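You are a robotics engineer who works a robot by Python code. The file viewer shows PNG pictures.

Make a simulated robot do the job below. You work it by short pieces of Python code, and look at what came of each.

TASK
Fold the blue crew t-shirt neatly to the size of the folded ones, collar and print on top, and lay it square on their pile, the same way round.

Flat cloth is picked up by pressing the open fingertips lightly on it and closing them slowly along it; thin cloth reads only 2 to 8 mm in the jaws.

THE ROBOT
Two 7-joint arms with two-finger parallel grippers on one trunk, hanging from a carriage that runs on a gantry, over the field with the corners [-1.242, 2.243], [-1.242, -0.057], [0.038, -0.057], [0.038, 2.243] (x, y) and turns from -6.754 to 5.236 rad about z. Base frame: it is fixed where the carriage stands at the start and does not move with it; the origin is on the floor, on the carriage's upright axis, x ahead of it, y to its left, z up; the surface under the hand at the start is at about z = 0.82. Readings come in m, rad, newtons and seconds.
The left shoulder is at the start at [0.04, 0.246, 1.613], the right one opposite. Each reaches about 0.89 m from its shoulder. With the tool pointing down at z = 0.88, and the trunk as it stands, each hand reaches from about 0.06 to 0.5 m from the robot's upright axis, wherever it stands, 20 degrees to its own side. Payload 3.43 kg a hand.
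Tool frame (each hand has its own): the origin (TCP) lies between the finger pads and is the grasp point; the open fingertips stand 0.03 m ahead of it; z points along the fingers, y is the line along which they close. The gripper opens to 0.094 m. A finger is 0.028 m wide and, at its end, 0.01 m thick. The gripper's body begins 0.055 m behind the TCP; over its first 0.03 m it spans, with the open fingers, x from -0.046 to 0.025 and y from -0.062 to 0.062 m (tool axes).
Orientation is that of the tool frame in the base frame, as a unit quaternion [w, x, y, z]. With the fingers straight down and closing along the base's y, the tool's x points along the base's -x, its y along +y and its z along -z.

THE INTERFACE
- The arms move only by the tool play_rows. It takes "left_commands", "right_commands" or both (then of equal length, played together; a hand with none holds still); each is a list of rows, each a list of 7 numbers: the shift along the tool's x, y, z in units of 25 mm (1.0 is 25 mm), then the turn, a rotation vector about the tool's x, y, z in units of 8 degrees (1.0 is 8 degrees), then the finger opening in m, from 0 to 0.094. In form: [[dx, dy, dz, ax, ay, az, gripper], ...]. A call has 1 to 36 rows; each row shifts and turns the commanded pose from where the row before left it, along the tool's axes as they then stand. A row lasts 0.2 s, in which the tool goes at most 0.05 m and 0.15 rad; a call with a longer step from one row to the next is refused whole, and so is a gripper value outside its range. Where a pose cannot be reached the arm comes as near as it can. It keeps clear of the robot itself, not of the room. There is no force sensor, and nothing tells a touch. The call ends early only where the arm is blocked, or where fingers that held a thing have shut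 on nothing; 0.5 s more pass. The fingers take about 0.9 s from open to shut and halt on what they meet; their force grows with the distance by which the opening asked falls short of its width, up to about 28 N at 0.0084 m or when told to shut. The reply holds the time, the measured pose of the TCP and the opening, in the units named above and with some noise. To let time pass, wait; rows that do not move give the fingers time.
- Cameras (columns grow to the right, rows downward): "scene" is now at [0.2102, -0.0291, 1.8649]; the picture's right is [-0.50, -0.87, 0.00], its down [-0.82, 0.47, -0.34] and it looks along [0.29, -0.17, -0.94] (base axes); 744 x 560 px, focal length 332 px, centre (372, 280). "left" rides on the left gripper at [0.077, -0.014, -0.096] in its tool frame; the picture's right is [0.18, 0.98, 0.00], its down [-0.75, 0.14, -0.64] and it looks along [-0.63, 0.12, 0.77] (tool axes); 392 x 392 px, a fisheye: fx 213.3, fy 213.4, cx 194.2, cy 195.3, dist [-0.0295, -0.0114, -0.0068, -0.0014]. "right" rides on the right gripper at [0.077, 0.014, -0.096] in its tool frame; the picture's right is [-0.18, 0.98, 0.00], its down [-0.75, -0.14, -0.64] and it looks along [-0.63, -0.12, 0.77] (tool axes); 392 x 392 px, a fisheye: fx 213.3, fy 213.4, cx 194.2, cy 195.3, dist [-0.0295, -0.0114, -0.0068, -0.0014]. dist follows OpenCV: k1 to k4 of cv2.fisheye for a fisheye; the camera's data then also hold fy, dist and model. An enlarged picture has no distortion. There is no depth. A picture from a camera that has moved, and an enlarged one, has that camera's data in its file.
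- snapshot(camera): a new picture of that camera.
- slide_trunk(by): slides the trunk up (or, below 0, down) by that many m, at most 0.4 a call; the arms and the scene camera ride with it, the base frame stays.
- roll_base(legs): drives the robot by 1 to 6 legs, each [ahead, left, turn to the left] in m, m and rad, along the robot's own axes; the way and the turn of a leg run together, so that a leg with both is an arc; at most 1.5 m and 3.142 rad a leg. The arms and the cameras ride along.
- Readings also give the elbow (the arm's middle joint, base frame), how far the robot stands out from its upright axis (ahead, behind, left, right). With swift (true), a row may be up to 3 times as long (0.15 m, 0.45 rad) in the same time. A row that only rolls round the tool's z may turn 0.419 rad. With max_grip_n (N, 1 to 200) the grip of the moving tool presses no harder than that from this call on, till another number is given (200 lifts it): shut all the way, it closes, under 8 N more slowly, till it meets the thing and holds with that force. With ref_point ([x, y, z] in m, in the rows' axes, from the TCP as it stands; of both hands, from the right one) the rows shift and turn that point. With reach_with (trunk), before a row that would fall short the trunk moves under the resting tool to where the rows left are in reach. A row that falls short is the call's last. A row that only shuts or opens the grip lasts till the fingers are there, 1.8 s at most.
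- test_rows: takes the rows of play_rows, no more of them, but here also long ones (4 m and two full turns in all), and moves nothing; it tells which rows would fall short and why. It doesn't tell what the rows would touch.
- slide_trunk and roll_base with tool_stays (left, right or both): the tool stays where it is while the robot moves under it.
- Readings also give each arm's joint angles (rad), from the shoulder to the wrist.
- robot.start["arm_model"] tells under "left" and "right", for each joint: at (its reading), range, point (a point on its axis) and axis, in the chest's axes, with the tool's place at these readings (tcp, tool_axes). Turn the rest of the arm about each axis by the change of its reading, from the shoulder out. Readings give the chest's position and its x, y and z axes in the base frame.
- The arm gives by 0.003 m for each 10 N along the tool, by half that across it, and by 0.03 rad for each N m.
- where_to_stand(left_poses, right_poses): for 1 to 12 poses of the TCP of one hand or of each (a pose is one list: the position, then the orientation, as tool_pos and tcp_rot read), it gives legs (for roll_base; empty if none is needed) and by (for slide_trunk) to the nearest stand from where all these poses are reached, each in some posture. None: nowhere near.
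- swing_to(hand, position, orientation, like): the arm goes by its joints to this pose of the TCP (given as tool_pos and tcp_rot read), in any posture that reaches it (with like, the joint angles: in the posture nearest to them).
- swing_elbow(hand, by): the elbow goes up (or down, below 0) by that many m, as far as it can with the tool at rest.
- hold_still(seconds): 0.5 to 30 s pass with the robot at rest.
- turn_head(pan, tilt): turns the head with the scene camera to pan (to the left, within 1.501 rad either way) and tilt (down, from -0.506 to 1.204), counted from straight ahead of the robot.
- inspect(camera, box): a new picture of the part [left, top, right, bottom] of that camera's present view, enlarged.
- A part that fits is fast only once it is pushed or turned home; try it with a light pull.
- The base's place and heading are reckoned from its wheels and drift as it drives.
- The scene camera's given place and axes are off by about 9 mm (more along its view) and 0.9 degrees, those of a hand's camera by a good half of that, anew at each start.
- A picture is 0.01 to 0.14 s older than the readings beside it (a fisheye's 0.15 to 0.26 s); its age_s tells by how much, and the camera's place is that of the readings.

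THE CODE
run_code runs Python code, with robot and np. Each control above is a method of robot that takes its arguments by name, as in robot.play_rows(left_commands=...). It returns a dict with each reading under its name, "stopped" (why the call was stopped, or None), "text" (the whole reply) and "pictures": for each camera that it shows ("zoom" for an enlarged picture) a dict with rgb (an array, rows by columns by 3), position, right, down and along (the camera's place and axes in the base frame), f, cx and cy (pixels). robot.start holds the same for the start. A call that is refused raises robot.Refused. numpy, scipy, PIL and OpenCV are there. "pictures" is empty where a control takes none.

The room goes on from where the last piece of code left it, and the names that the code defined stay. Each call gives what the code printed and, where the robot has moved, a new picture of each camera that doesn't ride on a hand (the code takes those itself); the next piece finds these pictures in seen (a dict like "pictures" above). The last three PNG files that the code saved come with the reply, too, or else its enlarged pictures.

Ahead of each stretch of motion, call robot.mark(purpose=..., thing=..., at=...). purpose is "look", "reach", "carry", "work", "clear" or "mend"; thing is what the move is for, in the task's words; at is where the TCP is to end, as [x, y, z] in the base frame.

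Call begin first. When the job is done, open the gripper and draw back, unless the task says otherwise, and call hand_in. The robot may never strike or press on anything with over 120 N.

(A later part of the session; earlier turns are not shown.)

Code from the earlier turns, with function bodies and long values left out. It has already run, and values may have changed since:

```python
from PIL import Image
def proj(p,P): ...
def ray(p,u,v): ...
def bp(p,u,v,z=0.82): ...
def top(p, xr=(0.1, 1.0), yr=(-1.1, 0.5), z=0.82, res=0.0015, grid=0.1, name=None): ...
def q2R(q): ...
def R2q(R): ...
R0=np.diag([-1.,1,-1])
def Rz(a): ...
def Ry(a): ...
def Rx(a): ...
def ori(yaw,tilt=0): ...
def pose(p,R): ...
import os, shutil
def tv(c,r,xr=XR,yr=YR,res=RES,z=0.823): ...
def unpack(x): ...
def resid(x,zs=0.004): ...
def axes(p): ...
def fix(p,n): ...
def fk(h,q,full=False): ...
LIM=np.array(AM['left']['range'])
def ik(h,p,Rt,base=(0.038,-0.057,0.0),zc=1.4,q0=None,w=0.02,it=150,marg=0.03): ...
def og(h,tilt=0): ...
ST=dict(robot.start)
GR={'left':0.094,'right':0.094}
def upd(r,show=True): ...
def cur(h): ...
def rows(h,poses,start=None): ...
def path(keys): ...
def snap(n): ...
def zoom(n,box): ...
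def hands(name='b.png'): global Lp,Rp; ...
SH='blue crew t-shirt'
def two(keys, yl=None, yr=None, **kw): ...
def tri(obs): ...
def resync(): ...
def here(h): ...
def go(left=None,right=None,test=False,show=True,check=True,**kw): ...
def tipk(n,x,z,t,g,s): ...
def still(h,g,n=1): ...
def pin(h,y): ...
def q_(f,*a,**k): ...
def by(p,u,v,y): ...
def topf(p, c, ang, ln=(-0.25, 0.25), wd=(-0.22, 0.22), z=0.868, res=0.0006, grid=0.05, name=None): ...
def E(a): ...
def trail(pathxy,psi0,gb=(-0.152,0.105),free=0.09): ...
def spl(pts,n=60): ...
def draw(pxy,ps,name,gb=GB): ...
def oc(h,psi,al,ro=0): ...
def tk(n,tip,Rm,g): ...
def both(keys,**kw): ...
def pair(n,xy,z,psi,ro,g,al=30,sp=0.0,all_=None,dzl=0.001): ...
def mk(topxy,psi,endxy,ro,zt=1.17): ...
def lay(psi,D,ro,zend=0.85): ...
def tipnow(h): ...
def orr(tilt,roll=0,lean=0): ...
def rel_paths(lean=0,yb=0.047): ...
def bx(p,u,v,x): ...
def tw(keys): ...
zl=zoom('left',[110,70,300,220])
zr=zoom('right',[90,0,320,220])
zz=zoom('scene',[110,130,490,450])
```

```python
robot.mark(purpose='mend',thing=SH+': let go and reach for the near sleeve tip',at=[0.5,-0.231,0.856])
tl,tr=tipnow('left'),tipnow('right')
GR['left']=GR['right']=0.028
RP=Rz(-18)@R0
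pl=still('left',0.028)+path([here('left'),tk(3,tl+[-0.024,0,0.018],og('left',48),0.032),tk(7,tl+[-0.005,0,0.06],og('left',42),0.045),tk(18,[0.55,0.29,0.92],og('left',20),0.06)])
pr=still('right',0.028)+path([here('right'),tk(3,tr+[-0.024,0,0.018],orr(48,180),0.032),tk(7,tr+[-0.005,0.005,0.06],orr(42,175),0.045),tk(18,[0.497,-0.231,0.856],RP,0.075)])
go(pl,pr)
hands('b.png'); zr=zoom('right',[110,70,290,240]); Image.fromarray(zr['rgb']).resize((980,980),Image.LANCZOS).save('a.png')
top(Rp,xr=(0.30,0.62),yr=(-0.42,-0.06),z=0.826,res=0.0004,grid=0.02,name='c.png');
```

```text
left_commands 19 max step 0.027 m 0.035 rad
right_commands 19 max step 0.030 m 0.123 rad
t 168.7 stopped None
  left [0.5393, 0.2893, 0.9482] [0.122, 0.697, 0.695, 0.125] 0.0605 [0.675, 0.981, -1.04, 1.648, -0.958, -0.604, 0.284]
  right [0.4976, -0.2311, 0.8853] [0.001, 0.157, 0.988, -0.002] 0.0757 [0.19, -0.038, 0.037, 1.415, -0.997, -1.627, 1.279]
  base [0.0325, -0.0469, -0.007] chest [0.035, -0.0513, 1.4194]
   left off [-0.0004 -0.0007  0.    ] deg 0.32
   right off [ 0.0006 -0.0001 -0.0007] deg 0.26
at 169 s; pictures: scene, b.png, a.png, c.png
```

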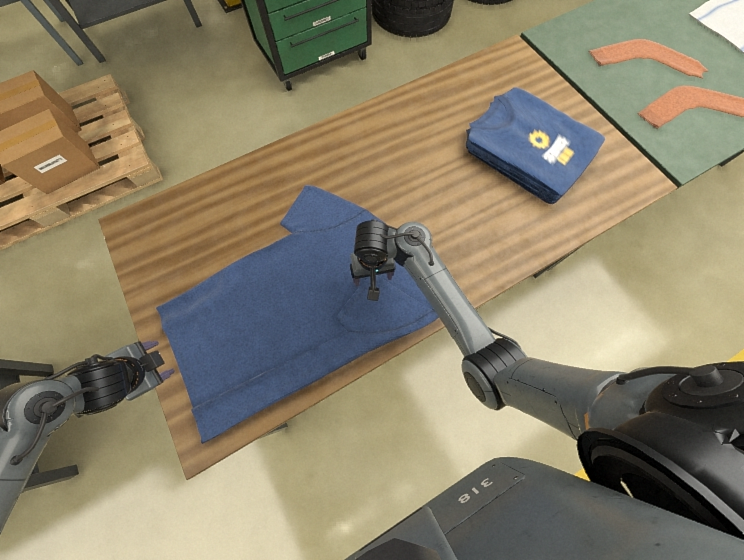

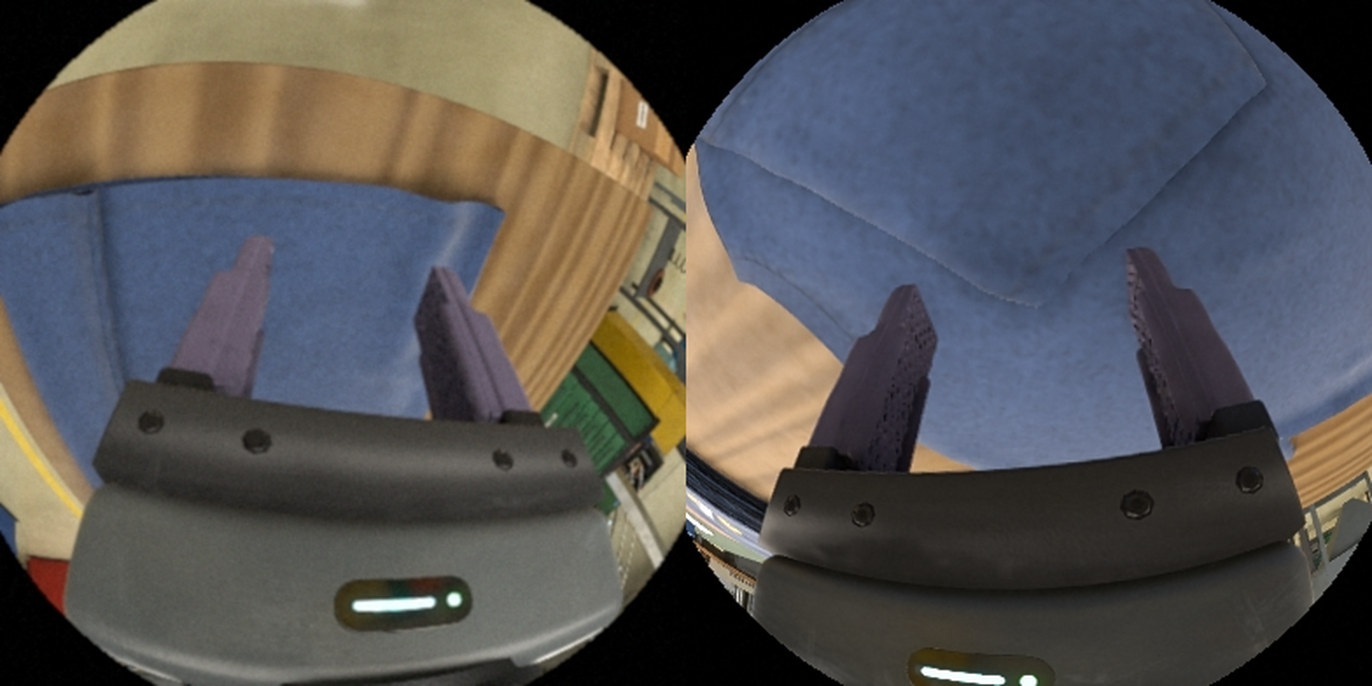

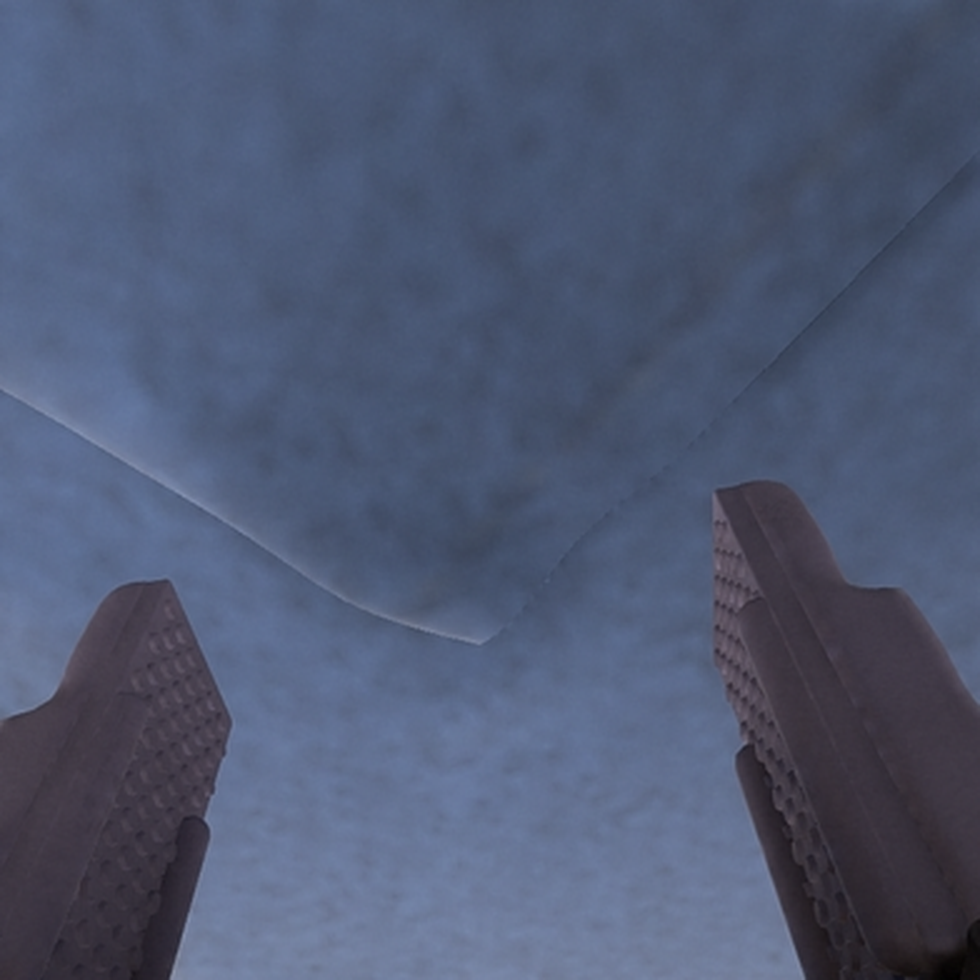

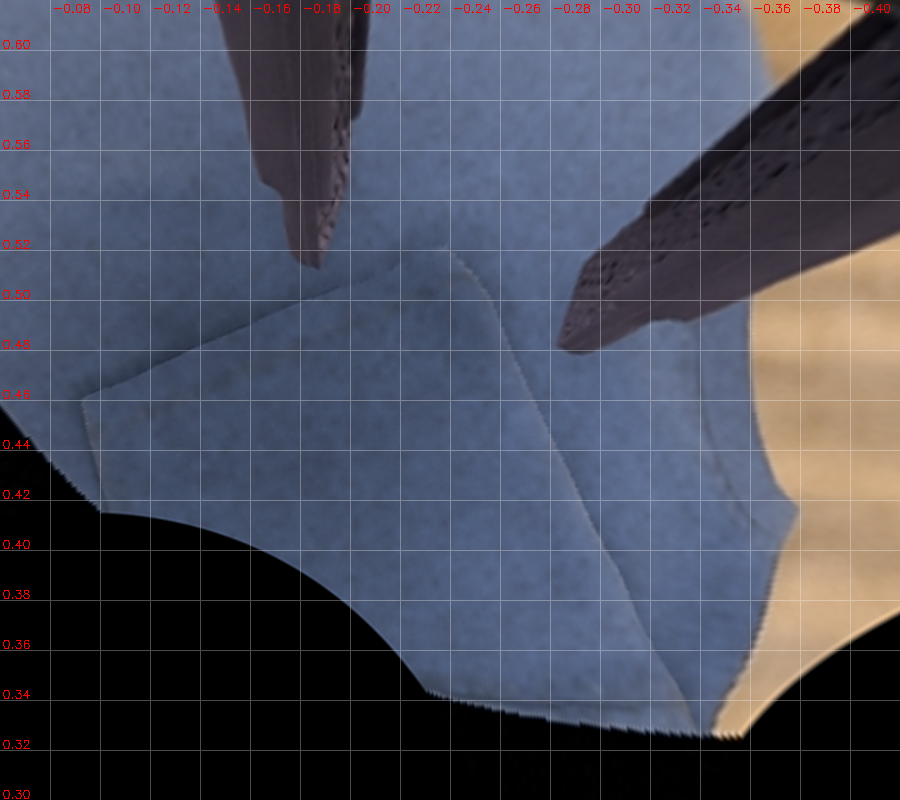

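```python
robot.mark(purpose='mend',thing=SH+': pull the near sleeve inward',at=[0.565,-0.205,0.86])
C_=[0.500,-0.229]
pr=path([here('right'),tk(3,C_+[0.832],RP,0.07),tk(5,C_+[0.825],RP,0.07)])
gs=np.linspace(0.07,0.012,9)[1:]
pr+=[tk(0,C_+[0.825+0.00001*i],RP,g)[1:] for i,g in enumerate(gs)]
pr=[(p+np.array([0.0002*(i%2),0,0]),R_,g) for i,(p,R_,g) in enumerate(pr)]
pr+=[tk(0,C_+[0.825],RP,0.0)[1:]]
go(right=pr)
zr=zoom('right',[110,70,290,240]); Image.fromarray(zr['rgb']).resize((980,980),Image.LANCZOS).save('a.png'); hands('b.png')
```

```text
right_commands 14 max step 0.010 m 0.000 rad
t 173.8 stopped None
  left [0.5393, 0.2895, 0.9483] [0.122, 0.697, 0.695, 0.125] 0.0605 [0.675, 0.981, -1.04, 1.648, -0.958, -0.606, 0.284]
  right [0.5008, -0.2288, 0.8543] [0.0, 0.158, 0.987, 0.0] 0.0066 [0.227, 0.054, -0.091, 1.299, -0.967, -1.482, 1.356]
  base [0.0325, -0.0469, -0.007] chest [0.035, -0.0512, 1.4193]
   right off [ 0.0008  0.0002 -0.0007] deg 0.19
at 174 s; pictures: scene, a.png, b.png
```

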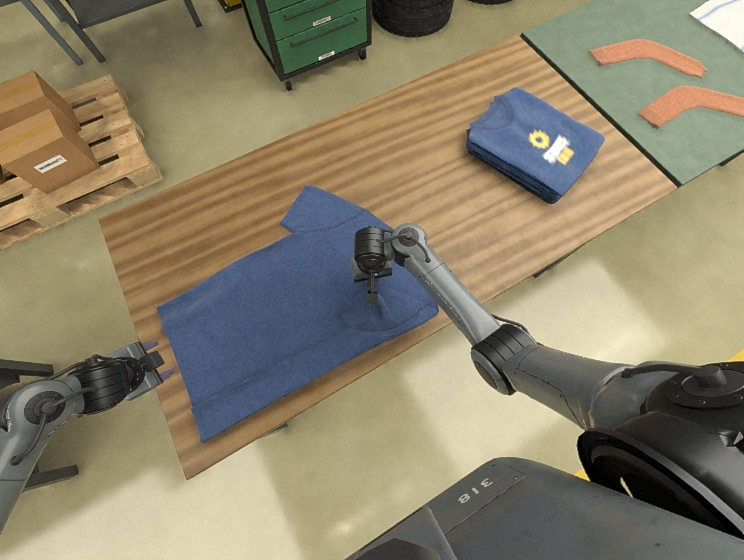

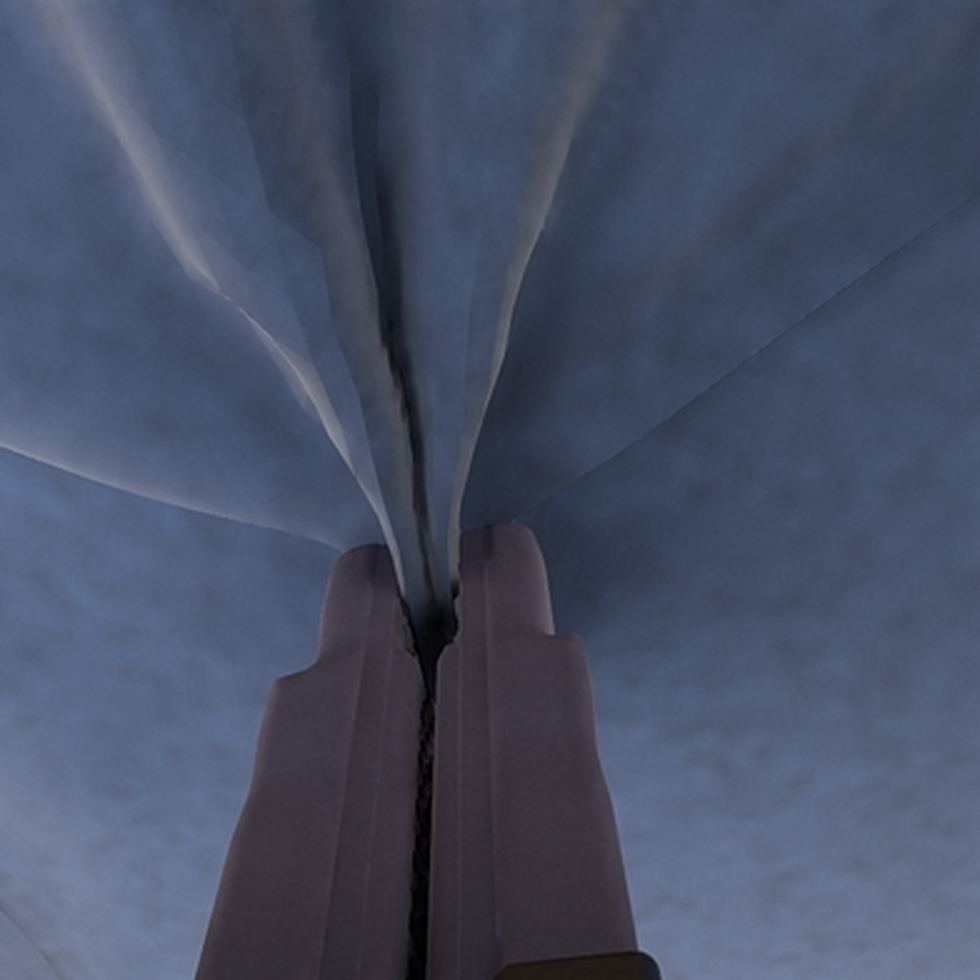

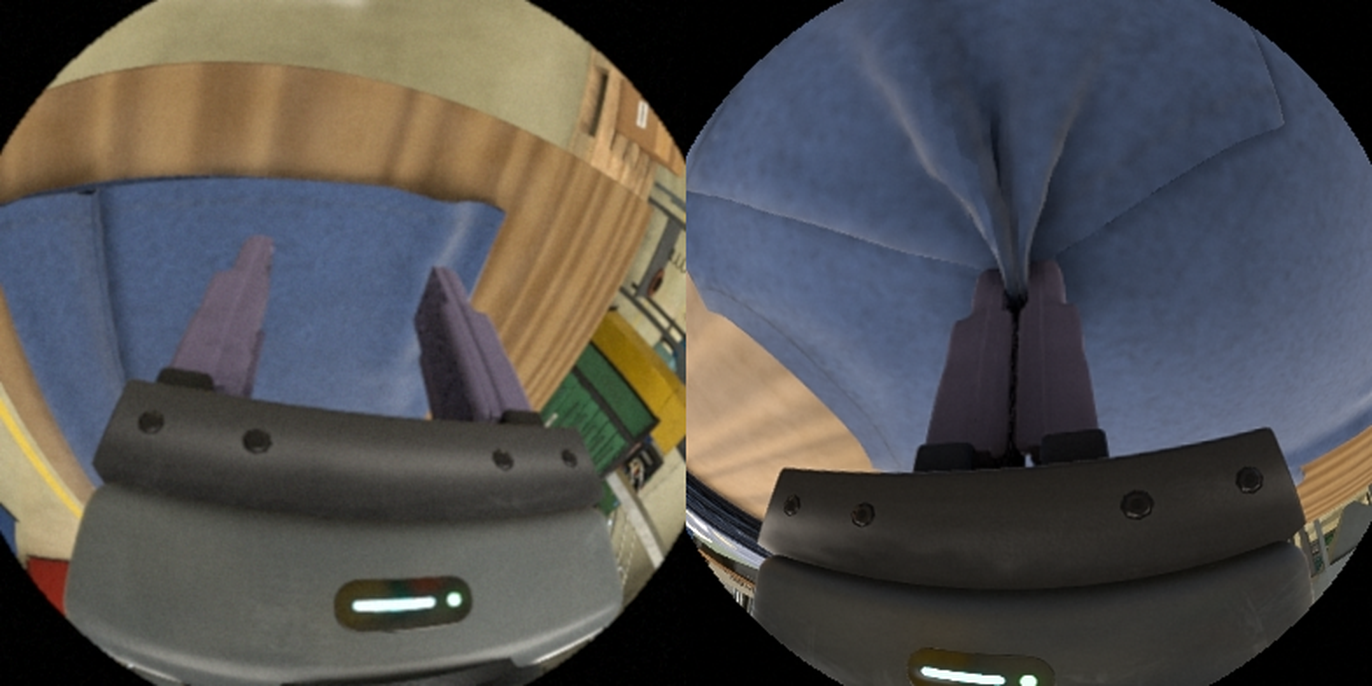

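```python
go(right=path([here('right'),tk(4,[0.512,-0.224,0.868],RP,0),tk(8,[0.545,-0.211,0.866],Rz(-15)@R0,0)]))
hands('b.png'); zz=zoom('scene',[250,170,490,400]); Image.fromarray(zz['rgb']).save('a.png')
top(snap('scene'),xr=(0.26,0.93),yr=(-0.45,0.42),z=0.828,res=0.001,grid=0.05,name='c.png');
```

```text
right_commands 8 max step 0.016 m 0.013 rad
t 175.8 stopped None
  left [0.5395, 0.2895, 0.9483] [0.122, 0.697, 0.695, 0.125] 0.0605 [0.675, 0.981, -1.04, 1.648, -0.956, -0.606, 0.284]
  right [0.5466, -0.2107, 0.8958] [-0.001, 0.133, 0.991, 0.001] 0.0066 [0.358, -0.028, -0.03, 1.222, -0.981, -1.588, 1.281]
  base [0.0325, -0.0469, -0.007] chest [0.0352, -0.0512, 1.4193]
   right off [ 0.0016  0.0003 -0.0002] deg 0.33
at 176 s; pictures: scene, b.png, a.png, c.png
```

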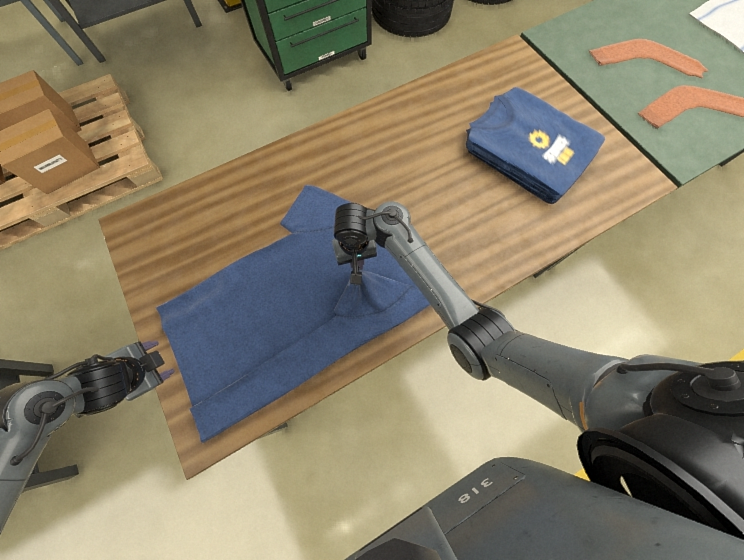

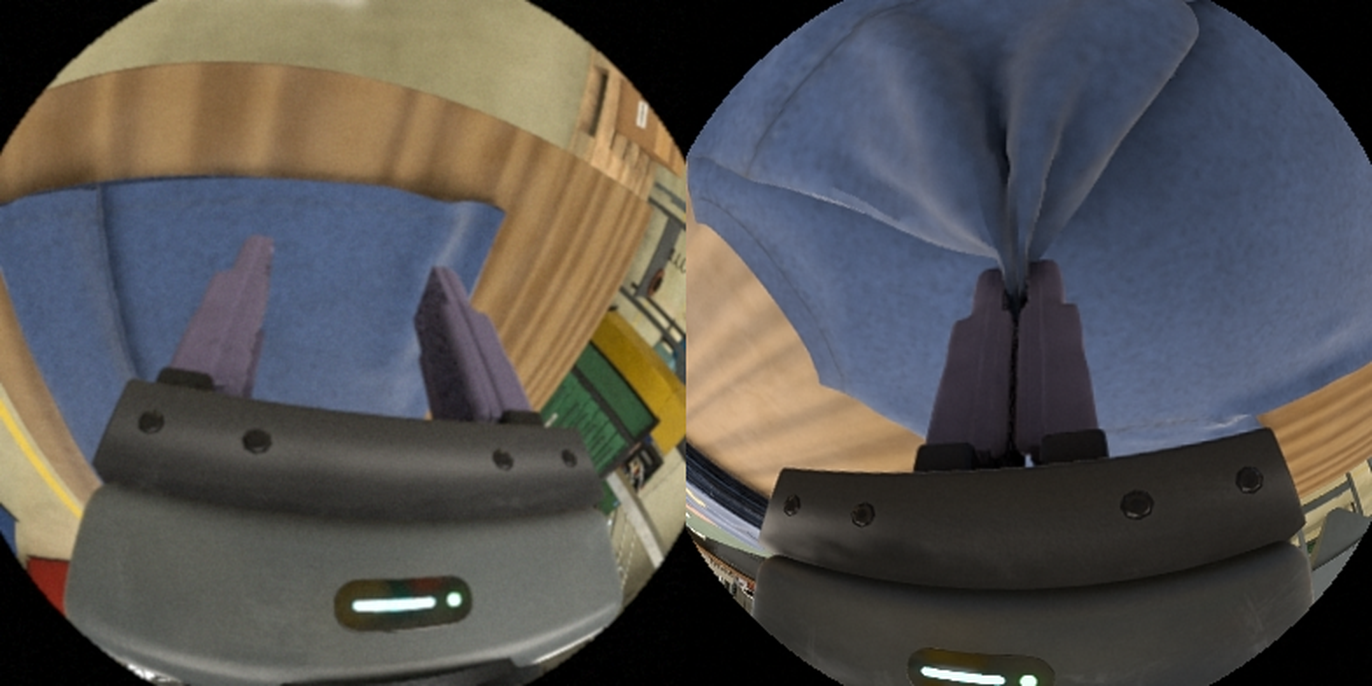

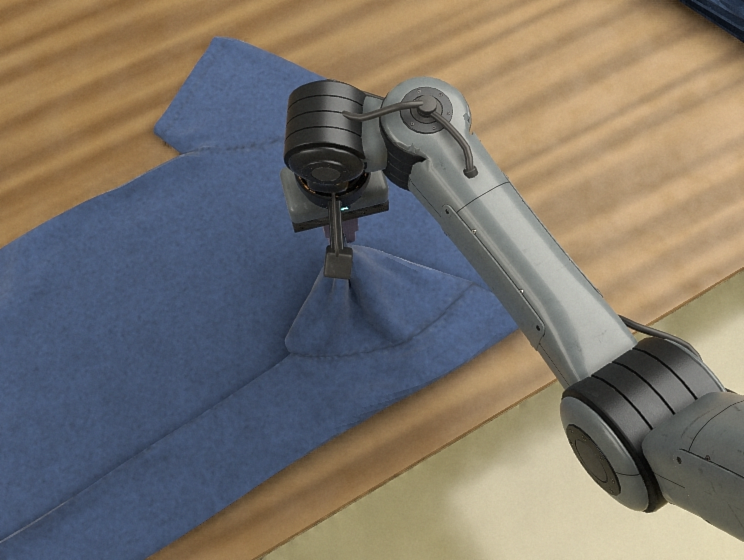

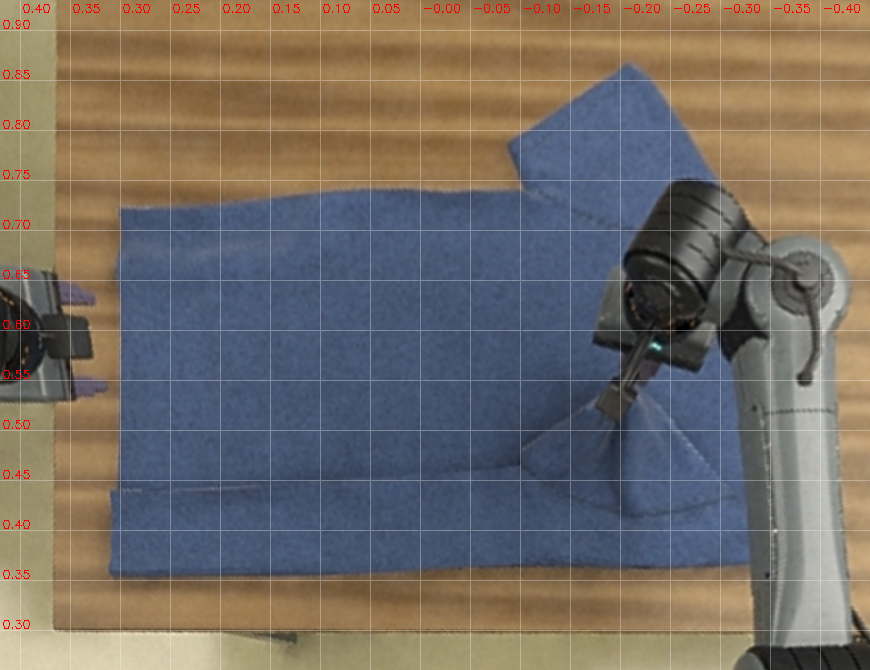

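```python
RQ=Rz(-15)@R0
go(right=path([here('right'),tk(4,[0.553,-0.209,0.831],RQ,0)])+[tk(0,[0.553,-0.209,0.831],RQ,0.06)[1:]],show=False)
robot.mark(purpose='reach',thing=SH+': far sleeve tip and far hem corner',at=[0.82,-0.206,0.85])
go(right=path([here('right'),tk(3,[0.56,-0.209,0.865],Rz(-5)@R0,0.066),tk(13,[0.66,-0.215,0.92],Ry(-20)@Rz(70)@R0,0.066)]))
hands('b.png'); s_=snap('scene')
top(s_,xr=(0.26,0.93),yr=(-0.45,0.42),z=0.826,res=0.001,grid=0.05,name='c.png')
a=top(Lp,xr=(0.32,0.80),yr=(0.1,0.36),z=0.824,res=0.0006,grid=0.02,name='a.png')
for zc in (1.30,1.27):
    for h,tip,Rm in(('right',[0.84,-0.206,0.832],Ry(-52)@Rz(180)@R0),('left',[0.72,0.283,0.821],og('left',0))):
        k=tk(0,tip,Rm,0); q,e,el=ik(h,k[1],k[2],base=(0.035,-0.051,0),zc=zc,q0=[1.2,0.5,-1.5,0.8,-0.7,0,-1.5 if h=='right' else 0.5]); print(zc,h,round(e,4),np.round(q,2),np.round(el,2))
```

```text
right_commands 5 max step 0.009 m 0.000 rad
   right off [ 0.0004  0.0002 -0.0007] deg 0.24
right_commands 13 max step 0.014 m 0.135 rad
t 180.8 stopped None
  left [0.5391, 0.2895, 0.9482] [0.122, 0.697, 0.695, 0.125] 0.0605 [0.675, 0.981, -1.04, 1.648, -0.956, -0.606, 0.284]
  right [0.6502, -0.2146, 0.9473] [0.141, -0.563, 0.808, -0.102] 0.0655 [0.707, 0.319, -0.709, 1.15, -0.991, -1.005, 0.318]
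  base [0.0325, -0.0469, -0.007] chest [0.0349, -0.0512, 1.4196]
   right off [ 0.0005  0.0004 -0.0009] deg 0.40
1.3 right 0.0 [ 1.08  0.18 -1.58  0.62 -0.19 -0.43 -1.49] [ 0.37 -0.33  1.14]
1.3 left 0.023 [ 1.42  0.2  -2.54  0.46 -0.76  0.74  0.7 ] [0.39 0.21 1.19]
1.27 right 0.0001 [ 1.12  0.26 -1.56  0.77 -0.25 -0.5  -1.46] [ 0.38 -0.35  1.13]
1.27 left 0.0157 [ 1.46  0.18 -2.54  0.44 -0.84  0.78  0.64] [0.4  0.21 1.17]
at 181 s; pictures: scene, b.png, c.png, a.png
```

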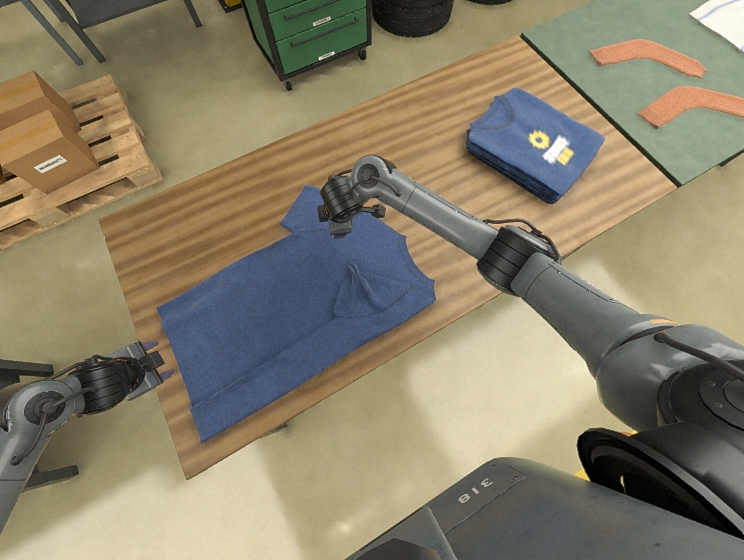

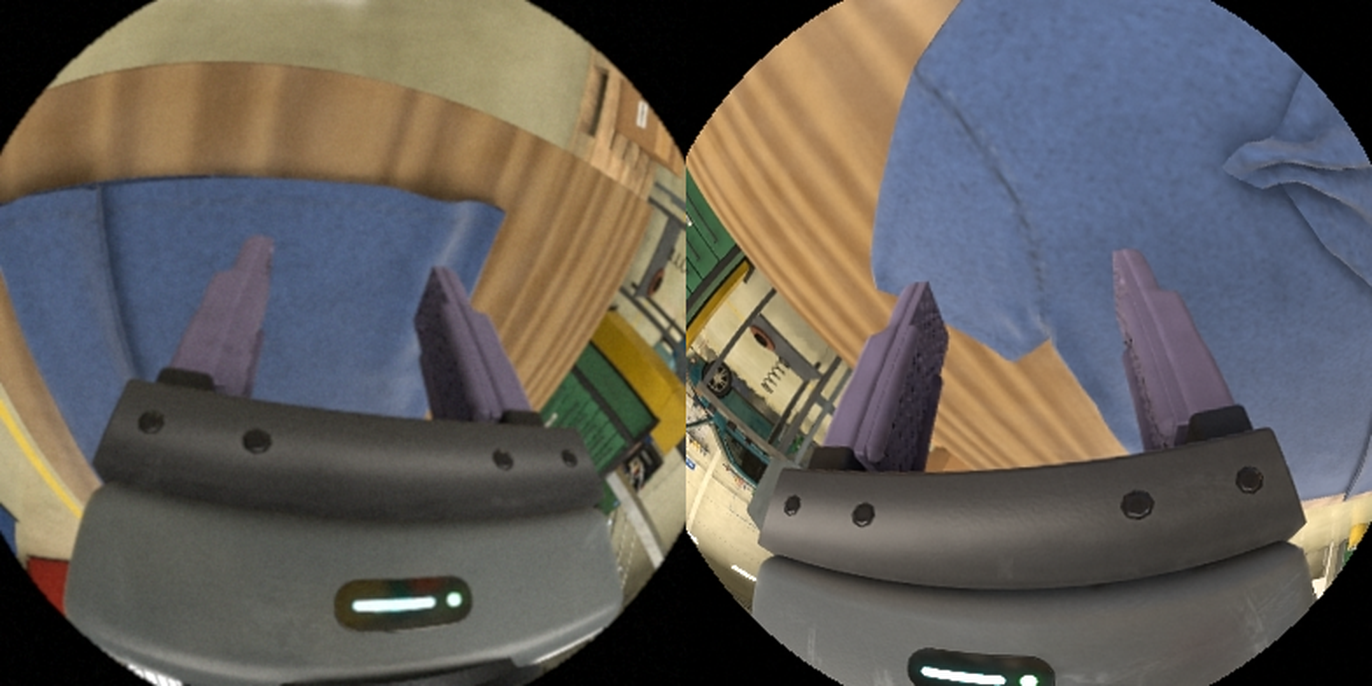

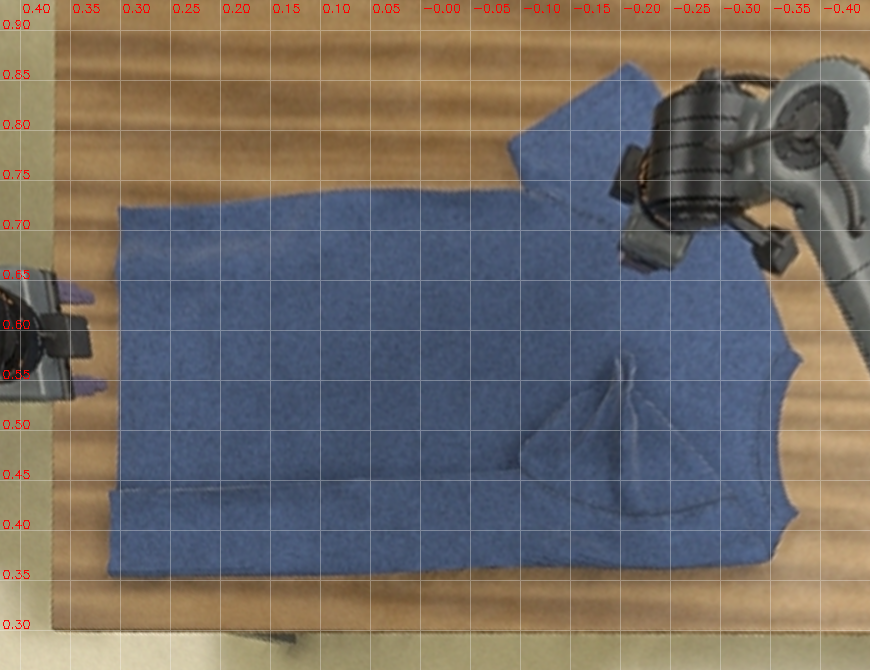

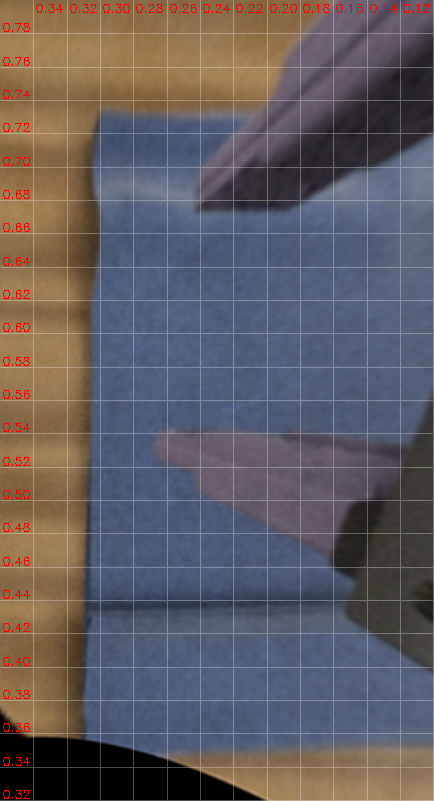

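```python
r=upd(robot.slide_trunk(by=-0.17,tool_stays='both')); resync(); print(ST['left_elbow'],ST['right_elbow'])
def oup(al,ro=0,psi=90): return oc('right',psi,al,ro)
YT,YB=-0.206,0.283
appr_r=[tk(15,[0.835,YT,0.862],oup(46),0.07),tk(18,[0.846,YT,0.836],oup(46),0.07),tk(20,[0.848,YT,0.8265],oup(46),0.07)]
appr_l=[tk(15,[0.716,YB,0.855],og('left',0),0.048),tk(18,[0.718,YB,0.83],og('left',0),0.048),tk(20,[0.718,YB,0.82],og('left',0),0.048)]
fold_r=[tk(24,[0.75,YT,0.94],oup(38),0),tk(28,[0.6,YT,0.97],oup(25),0),tk(34,[0.455,YT,0.85],oup(8),0)]
fold_l=[tk(24,[0.675,YB,0.865],og('left',0),0),tk(28,[0.62,YB,0.885],og('left',0),0),tk(34,[0.565,YB,0.84],og('left',-10),0)]
go(path([here('left')]+appr_l+fold_l),path([here('right')]+appr_r+fold_r),test=True)
```

```text
t 182.7 stopped None
  left [0.5398, 0.29, 0.9495] [0.123, 0.697, 0.695, 0.125] 0.0605 [0.798, 1.044, -0.979, 1.798, -1.218, -0.567, 0.487]
  right [0.6505, -0.2143, 0.9483] [0.142, -0.563, 0.808, -0.101] 0.0655 [0.775, 0.276, -0.539, 1.241, -1.408, -1.129, 0.593]
  base [0.0325, -0.0469, -0.007] chest [0.0351, -0.0512, 1.3359]
[0.227, 0.474, 1.214] [0.324, -0.375, 1.119]
left_commands 34 max step 0.021 m 0.029 rad
right_commands 34 max step 0.050 m 0.131 rad
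left hand would fall short: row 18, 19 (row 18: the arm is stretched; short by 0.009 m and 0.0 rad; another posture of the arm reaches the last pose; with reach_with the robot looks for a place from which the rows are in reach)
right hand would fall short: row 17, 18, 19 (row 17: the arm is stretched; short by 0.007 m and 0.0 rad; another posture of the arm reaches the last pose; with reach_with the robot looks for a place from which the rows are in reach)
at 183 s; pictures: scene
```

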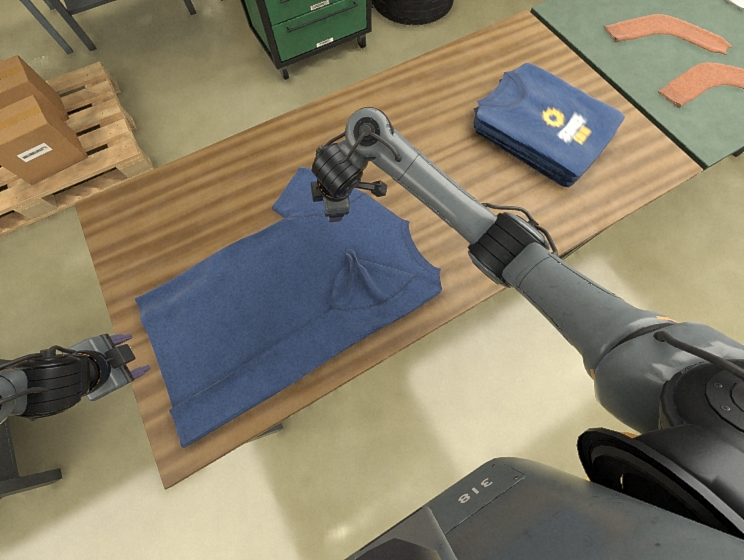

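```python
go(path([here('left'),tk(14,[0.716,YB,0.935],og('left',0),0.048)]),path([here('right'),tk(14,[0.84,YT,0.94],oup(46),0.07)]),show=False)
r=upd(robot.slide_trunk(by=-0.08)); resync(); print(ST['left_elbow'],ST['right_elbow'])
hands('b.png')
a=top(Lp,xr=(0.62,0.80),yr=(0.2,0.36),z=0.824,res=0.0003,grid=0.02,name='a.png')
b=top(Rp,xr=(0.74,0.92),yr=(-0.29,-0.13),z=0.824,res=0.0003,grid=0.02,name='c.png')
A_=np.array(Image.open('a.png'));B_=np.array(Image.open('c.png'));n=min(len(A_),len(B_))
Image.fromarray(np.hstack([A_[:n],B_[:n]])).save('a.png'); os.remove('c.png')
```

```text
left_commands 14 max step 0.013 m 0.025 rad
right_commands 14 max step 0.012 m 0.140 rad
   left off [-0.0016 -0.0017 -0.0011] deg 0.49
   right off [-0.     0.    -0.001] deg 0.40
t 187.9 stopped None
  left [0.7149, 0.282, 0.8848] [0.003, 0.705, 0.709, 0.001] 0.0484 [1.468, 0.133, -2.541, 0.286, -1.016, 0.874, 0.482]
  right [0.8193, -0.2061, 0.8809] [0.0, 0.921, 0.002, 0.39] 0.0686 [1.267, 0.264, -1.616, 0.799, -0.51, -0.454, -1.286]
  base [0.0326, -0.0469, -0.007] chest [0.0354, -0.0512, 1.2556]
[0.41, 0.221, 1.195] [0.394, -0.357, 1.154]
at 188 s; pictures: scene, b.png, a.png
```

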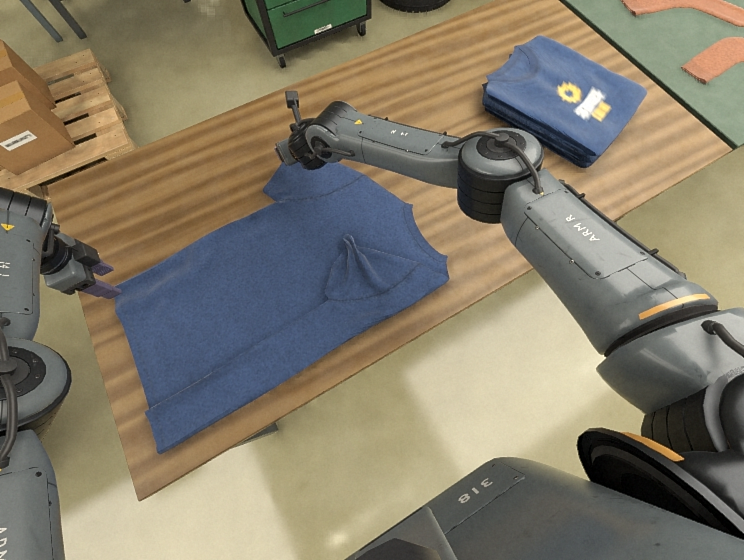

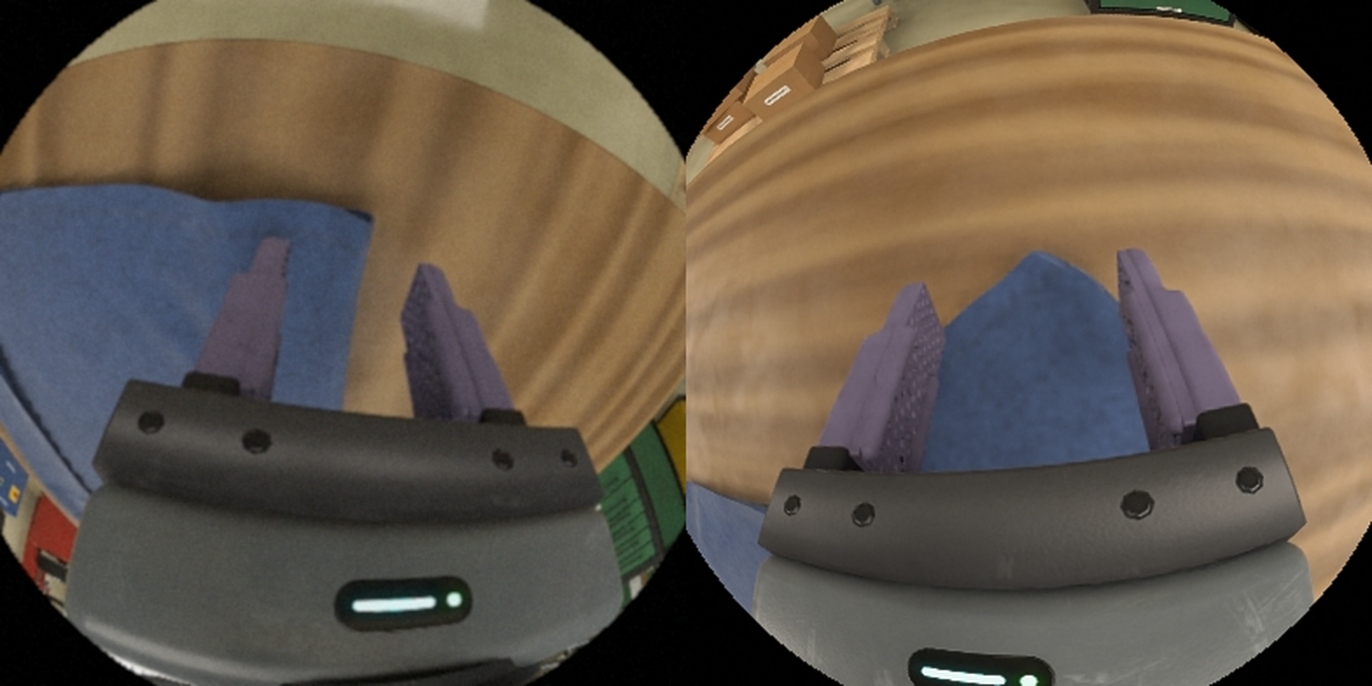

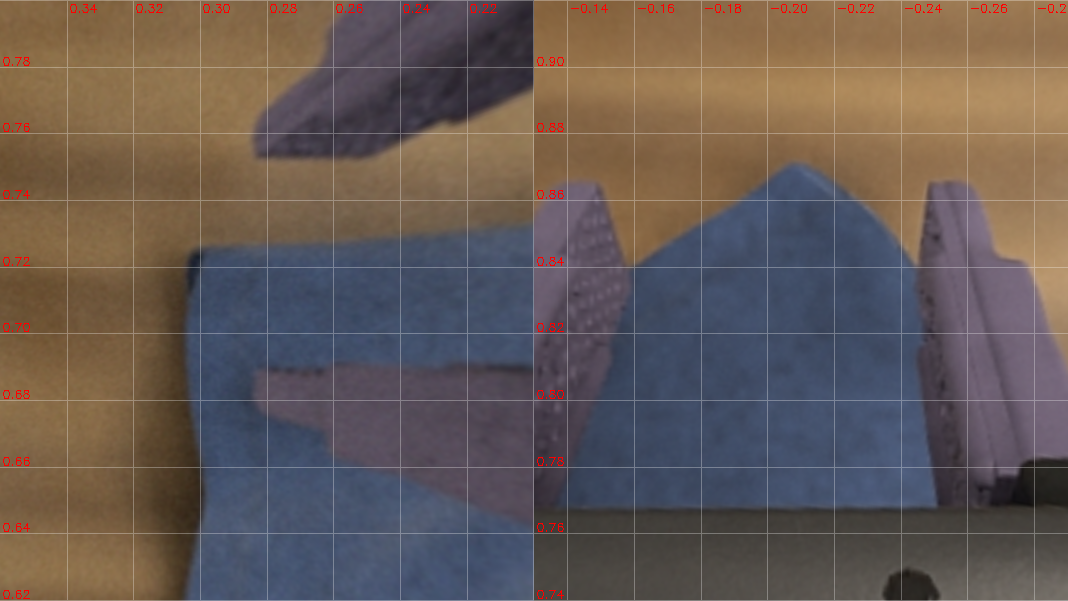

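```python
YT=-0.204
pl=path([here('left'),tk(2,[0.717,YB,0.833],og('left',0),0.048),tk(5,[0.717,YB,0.8202],og('left',0),0.048)])
pr=path([here('right'),tk(2,[0.849,YT,0.841],oup(46),0.07),tk(5,[0.851,YT,0.8288],oup(46),0.07)])
n=10
gl=np.linspace(0.048,0.010,n+1)[1:]; gr=np.linspace(0.07,0.010,n+1)[1:]
pl+=[tk(0,[0.693+g/2,YB,0.8204],og('left',0),g)[1:] for g in gl]+[tk(0,[0.696,YB,0.8204],og('left',0),0.0)[1:]]*2
pr+=[tk(0,[0.851,YT,0.829],oup(46),g)[1:] for g in gr]+[tk(0,[0.851,YT,0.829],oup(46),0.0)[1:]]*2
go(pl,pr)
zl=zoom('left',[130,80,280,230]); zr=zoom('right',[115,80,265,230])
Image.fromarray(np.hstack([zl['rgb'],zr['rgb']])).resize((1568,784),Image.LANCZOS).save('c.png')
```

```text
left_commands 17 max step 0.013 m 0.004 rad
right_commands 17 max step 0.012 m 0.002 rad
left hand would fall short: row 1, 2 (row 1: joint 3 at its end (1 is at the shoulder); short by 0.007 m and 0.0 rad; another posture of the arm reaches the last pose; with reach_with the robot looks for a place from which the rows are in reach)
Traceback (most recent call last):
  File "code66", line 9, in <module>
    go(pl,pr)
    ~~^^^^^^^
  File "code15", line 16, in go
    if not test: raise RuntimeError('not in reach')
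                 ^^^^^^^^^^^^^^^^^^^^^^^^^^^^^^^^^^
RuntimeError: not in reach
at 188 s; pictures: scene
```

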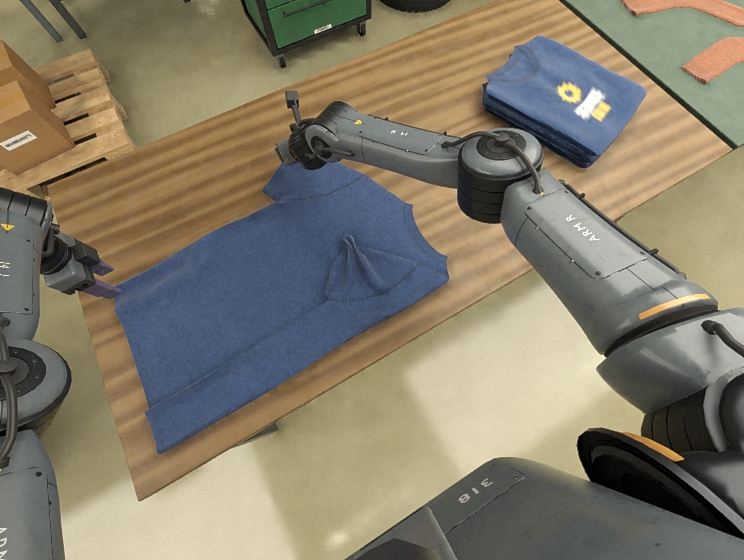

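```python
for k in ['left_tool_pos','left_joint angles','left_elbow','right_tool_pos','right_joint angles','right_elbow','robot x, y, heading','chest position','head pan, tilt']: print(k,ST[k])
S=snap('scene'); Image.fromarray(S['rgb']).save('s.png')
top(S,(0.25,1.0),(-0.55,0.42),res=0.001,grid=0.05,name='t.png')
hands('b.png')
print(LIM)
```

```text
left_tool_pos [0.7149, 0.282, 0.8848]
left_joint angles [1.468, 0.133, -2.541, 0.286, -1.016, 0.874, 0.482]
left_elbow [0.41, 0.221, 1.195]
right_tool_pos [0.8193, -0.2061, 0.8809]
right_joint angles [1.267, 0.264, -1.616, 0.799, -0.51, -0.454, -1.286]
right_elbow [0.394, -0.357, 1.154]
robot x, y, heading [0.0326, -0.0469, -0.007]
chest position [0.0354, -0.0512, 1.2556]
head pan, tilt [-0.524, 1.229]
[[-1.1519  2.9671]
 [-0.4014  2.5656]
 [-2.5656  2.5656]
 [ 0.0349  2.5133]
 [-1.4661  1.4661]
 [-2.0071  2.0071]
 [-3.002   3.002 ]]
at 188 s; pictures: s.png, t.png, b.png
```

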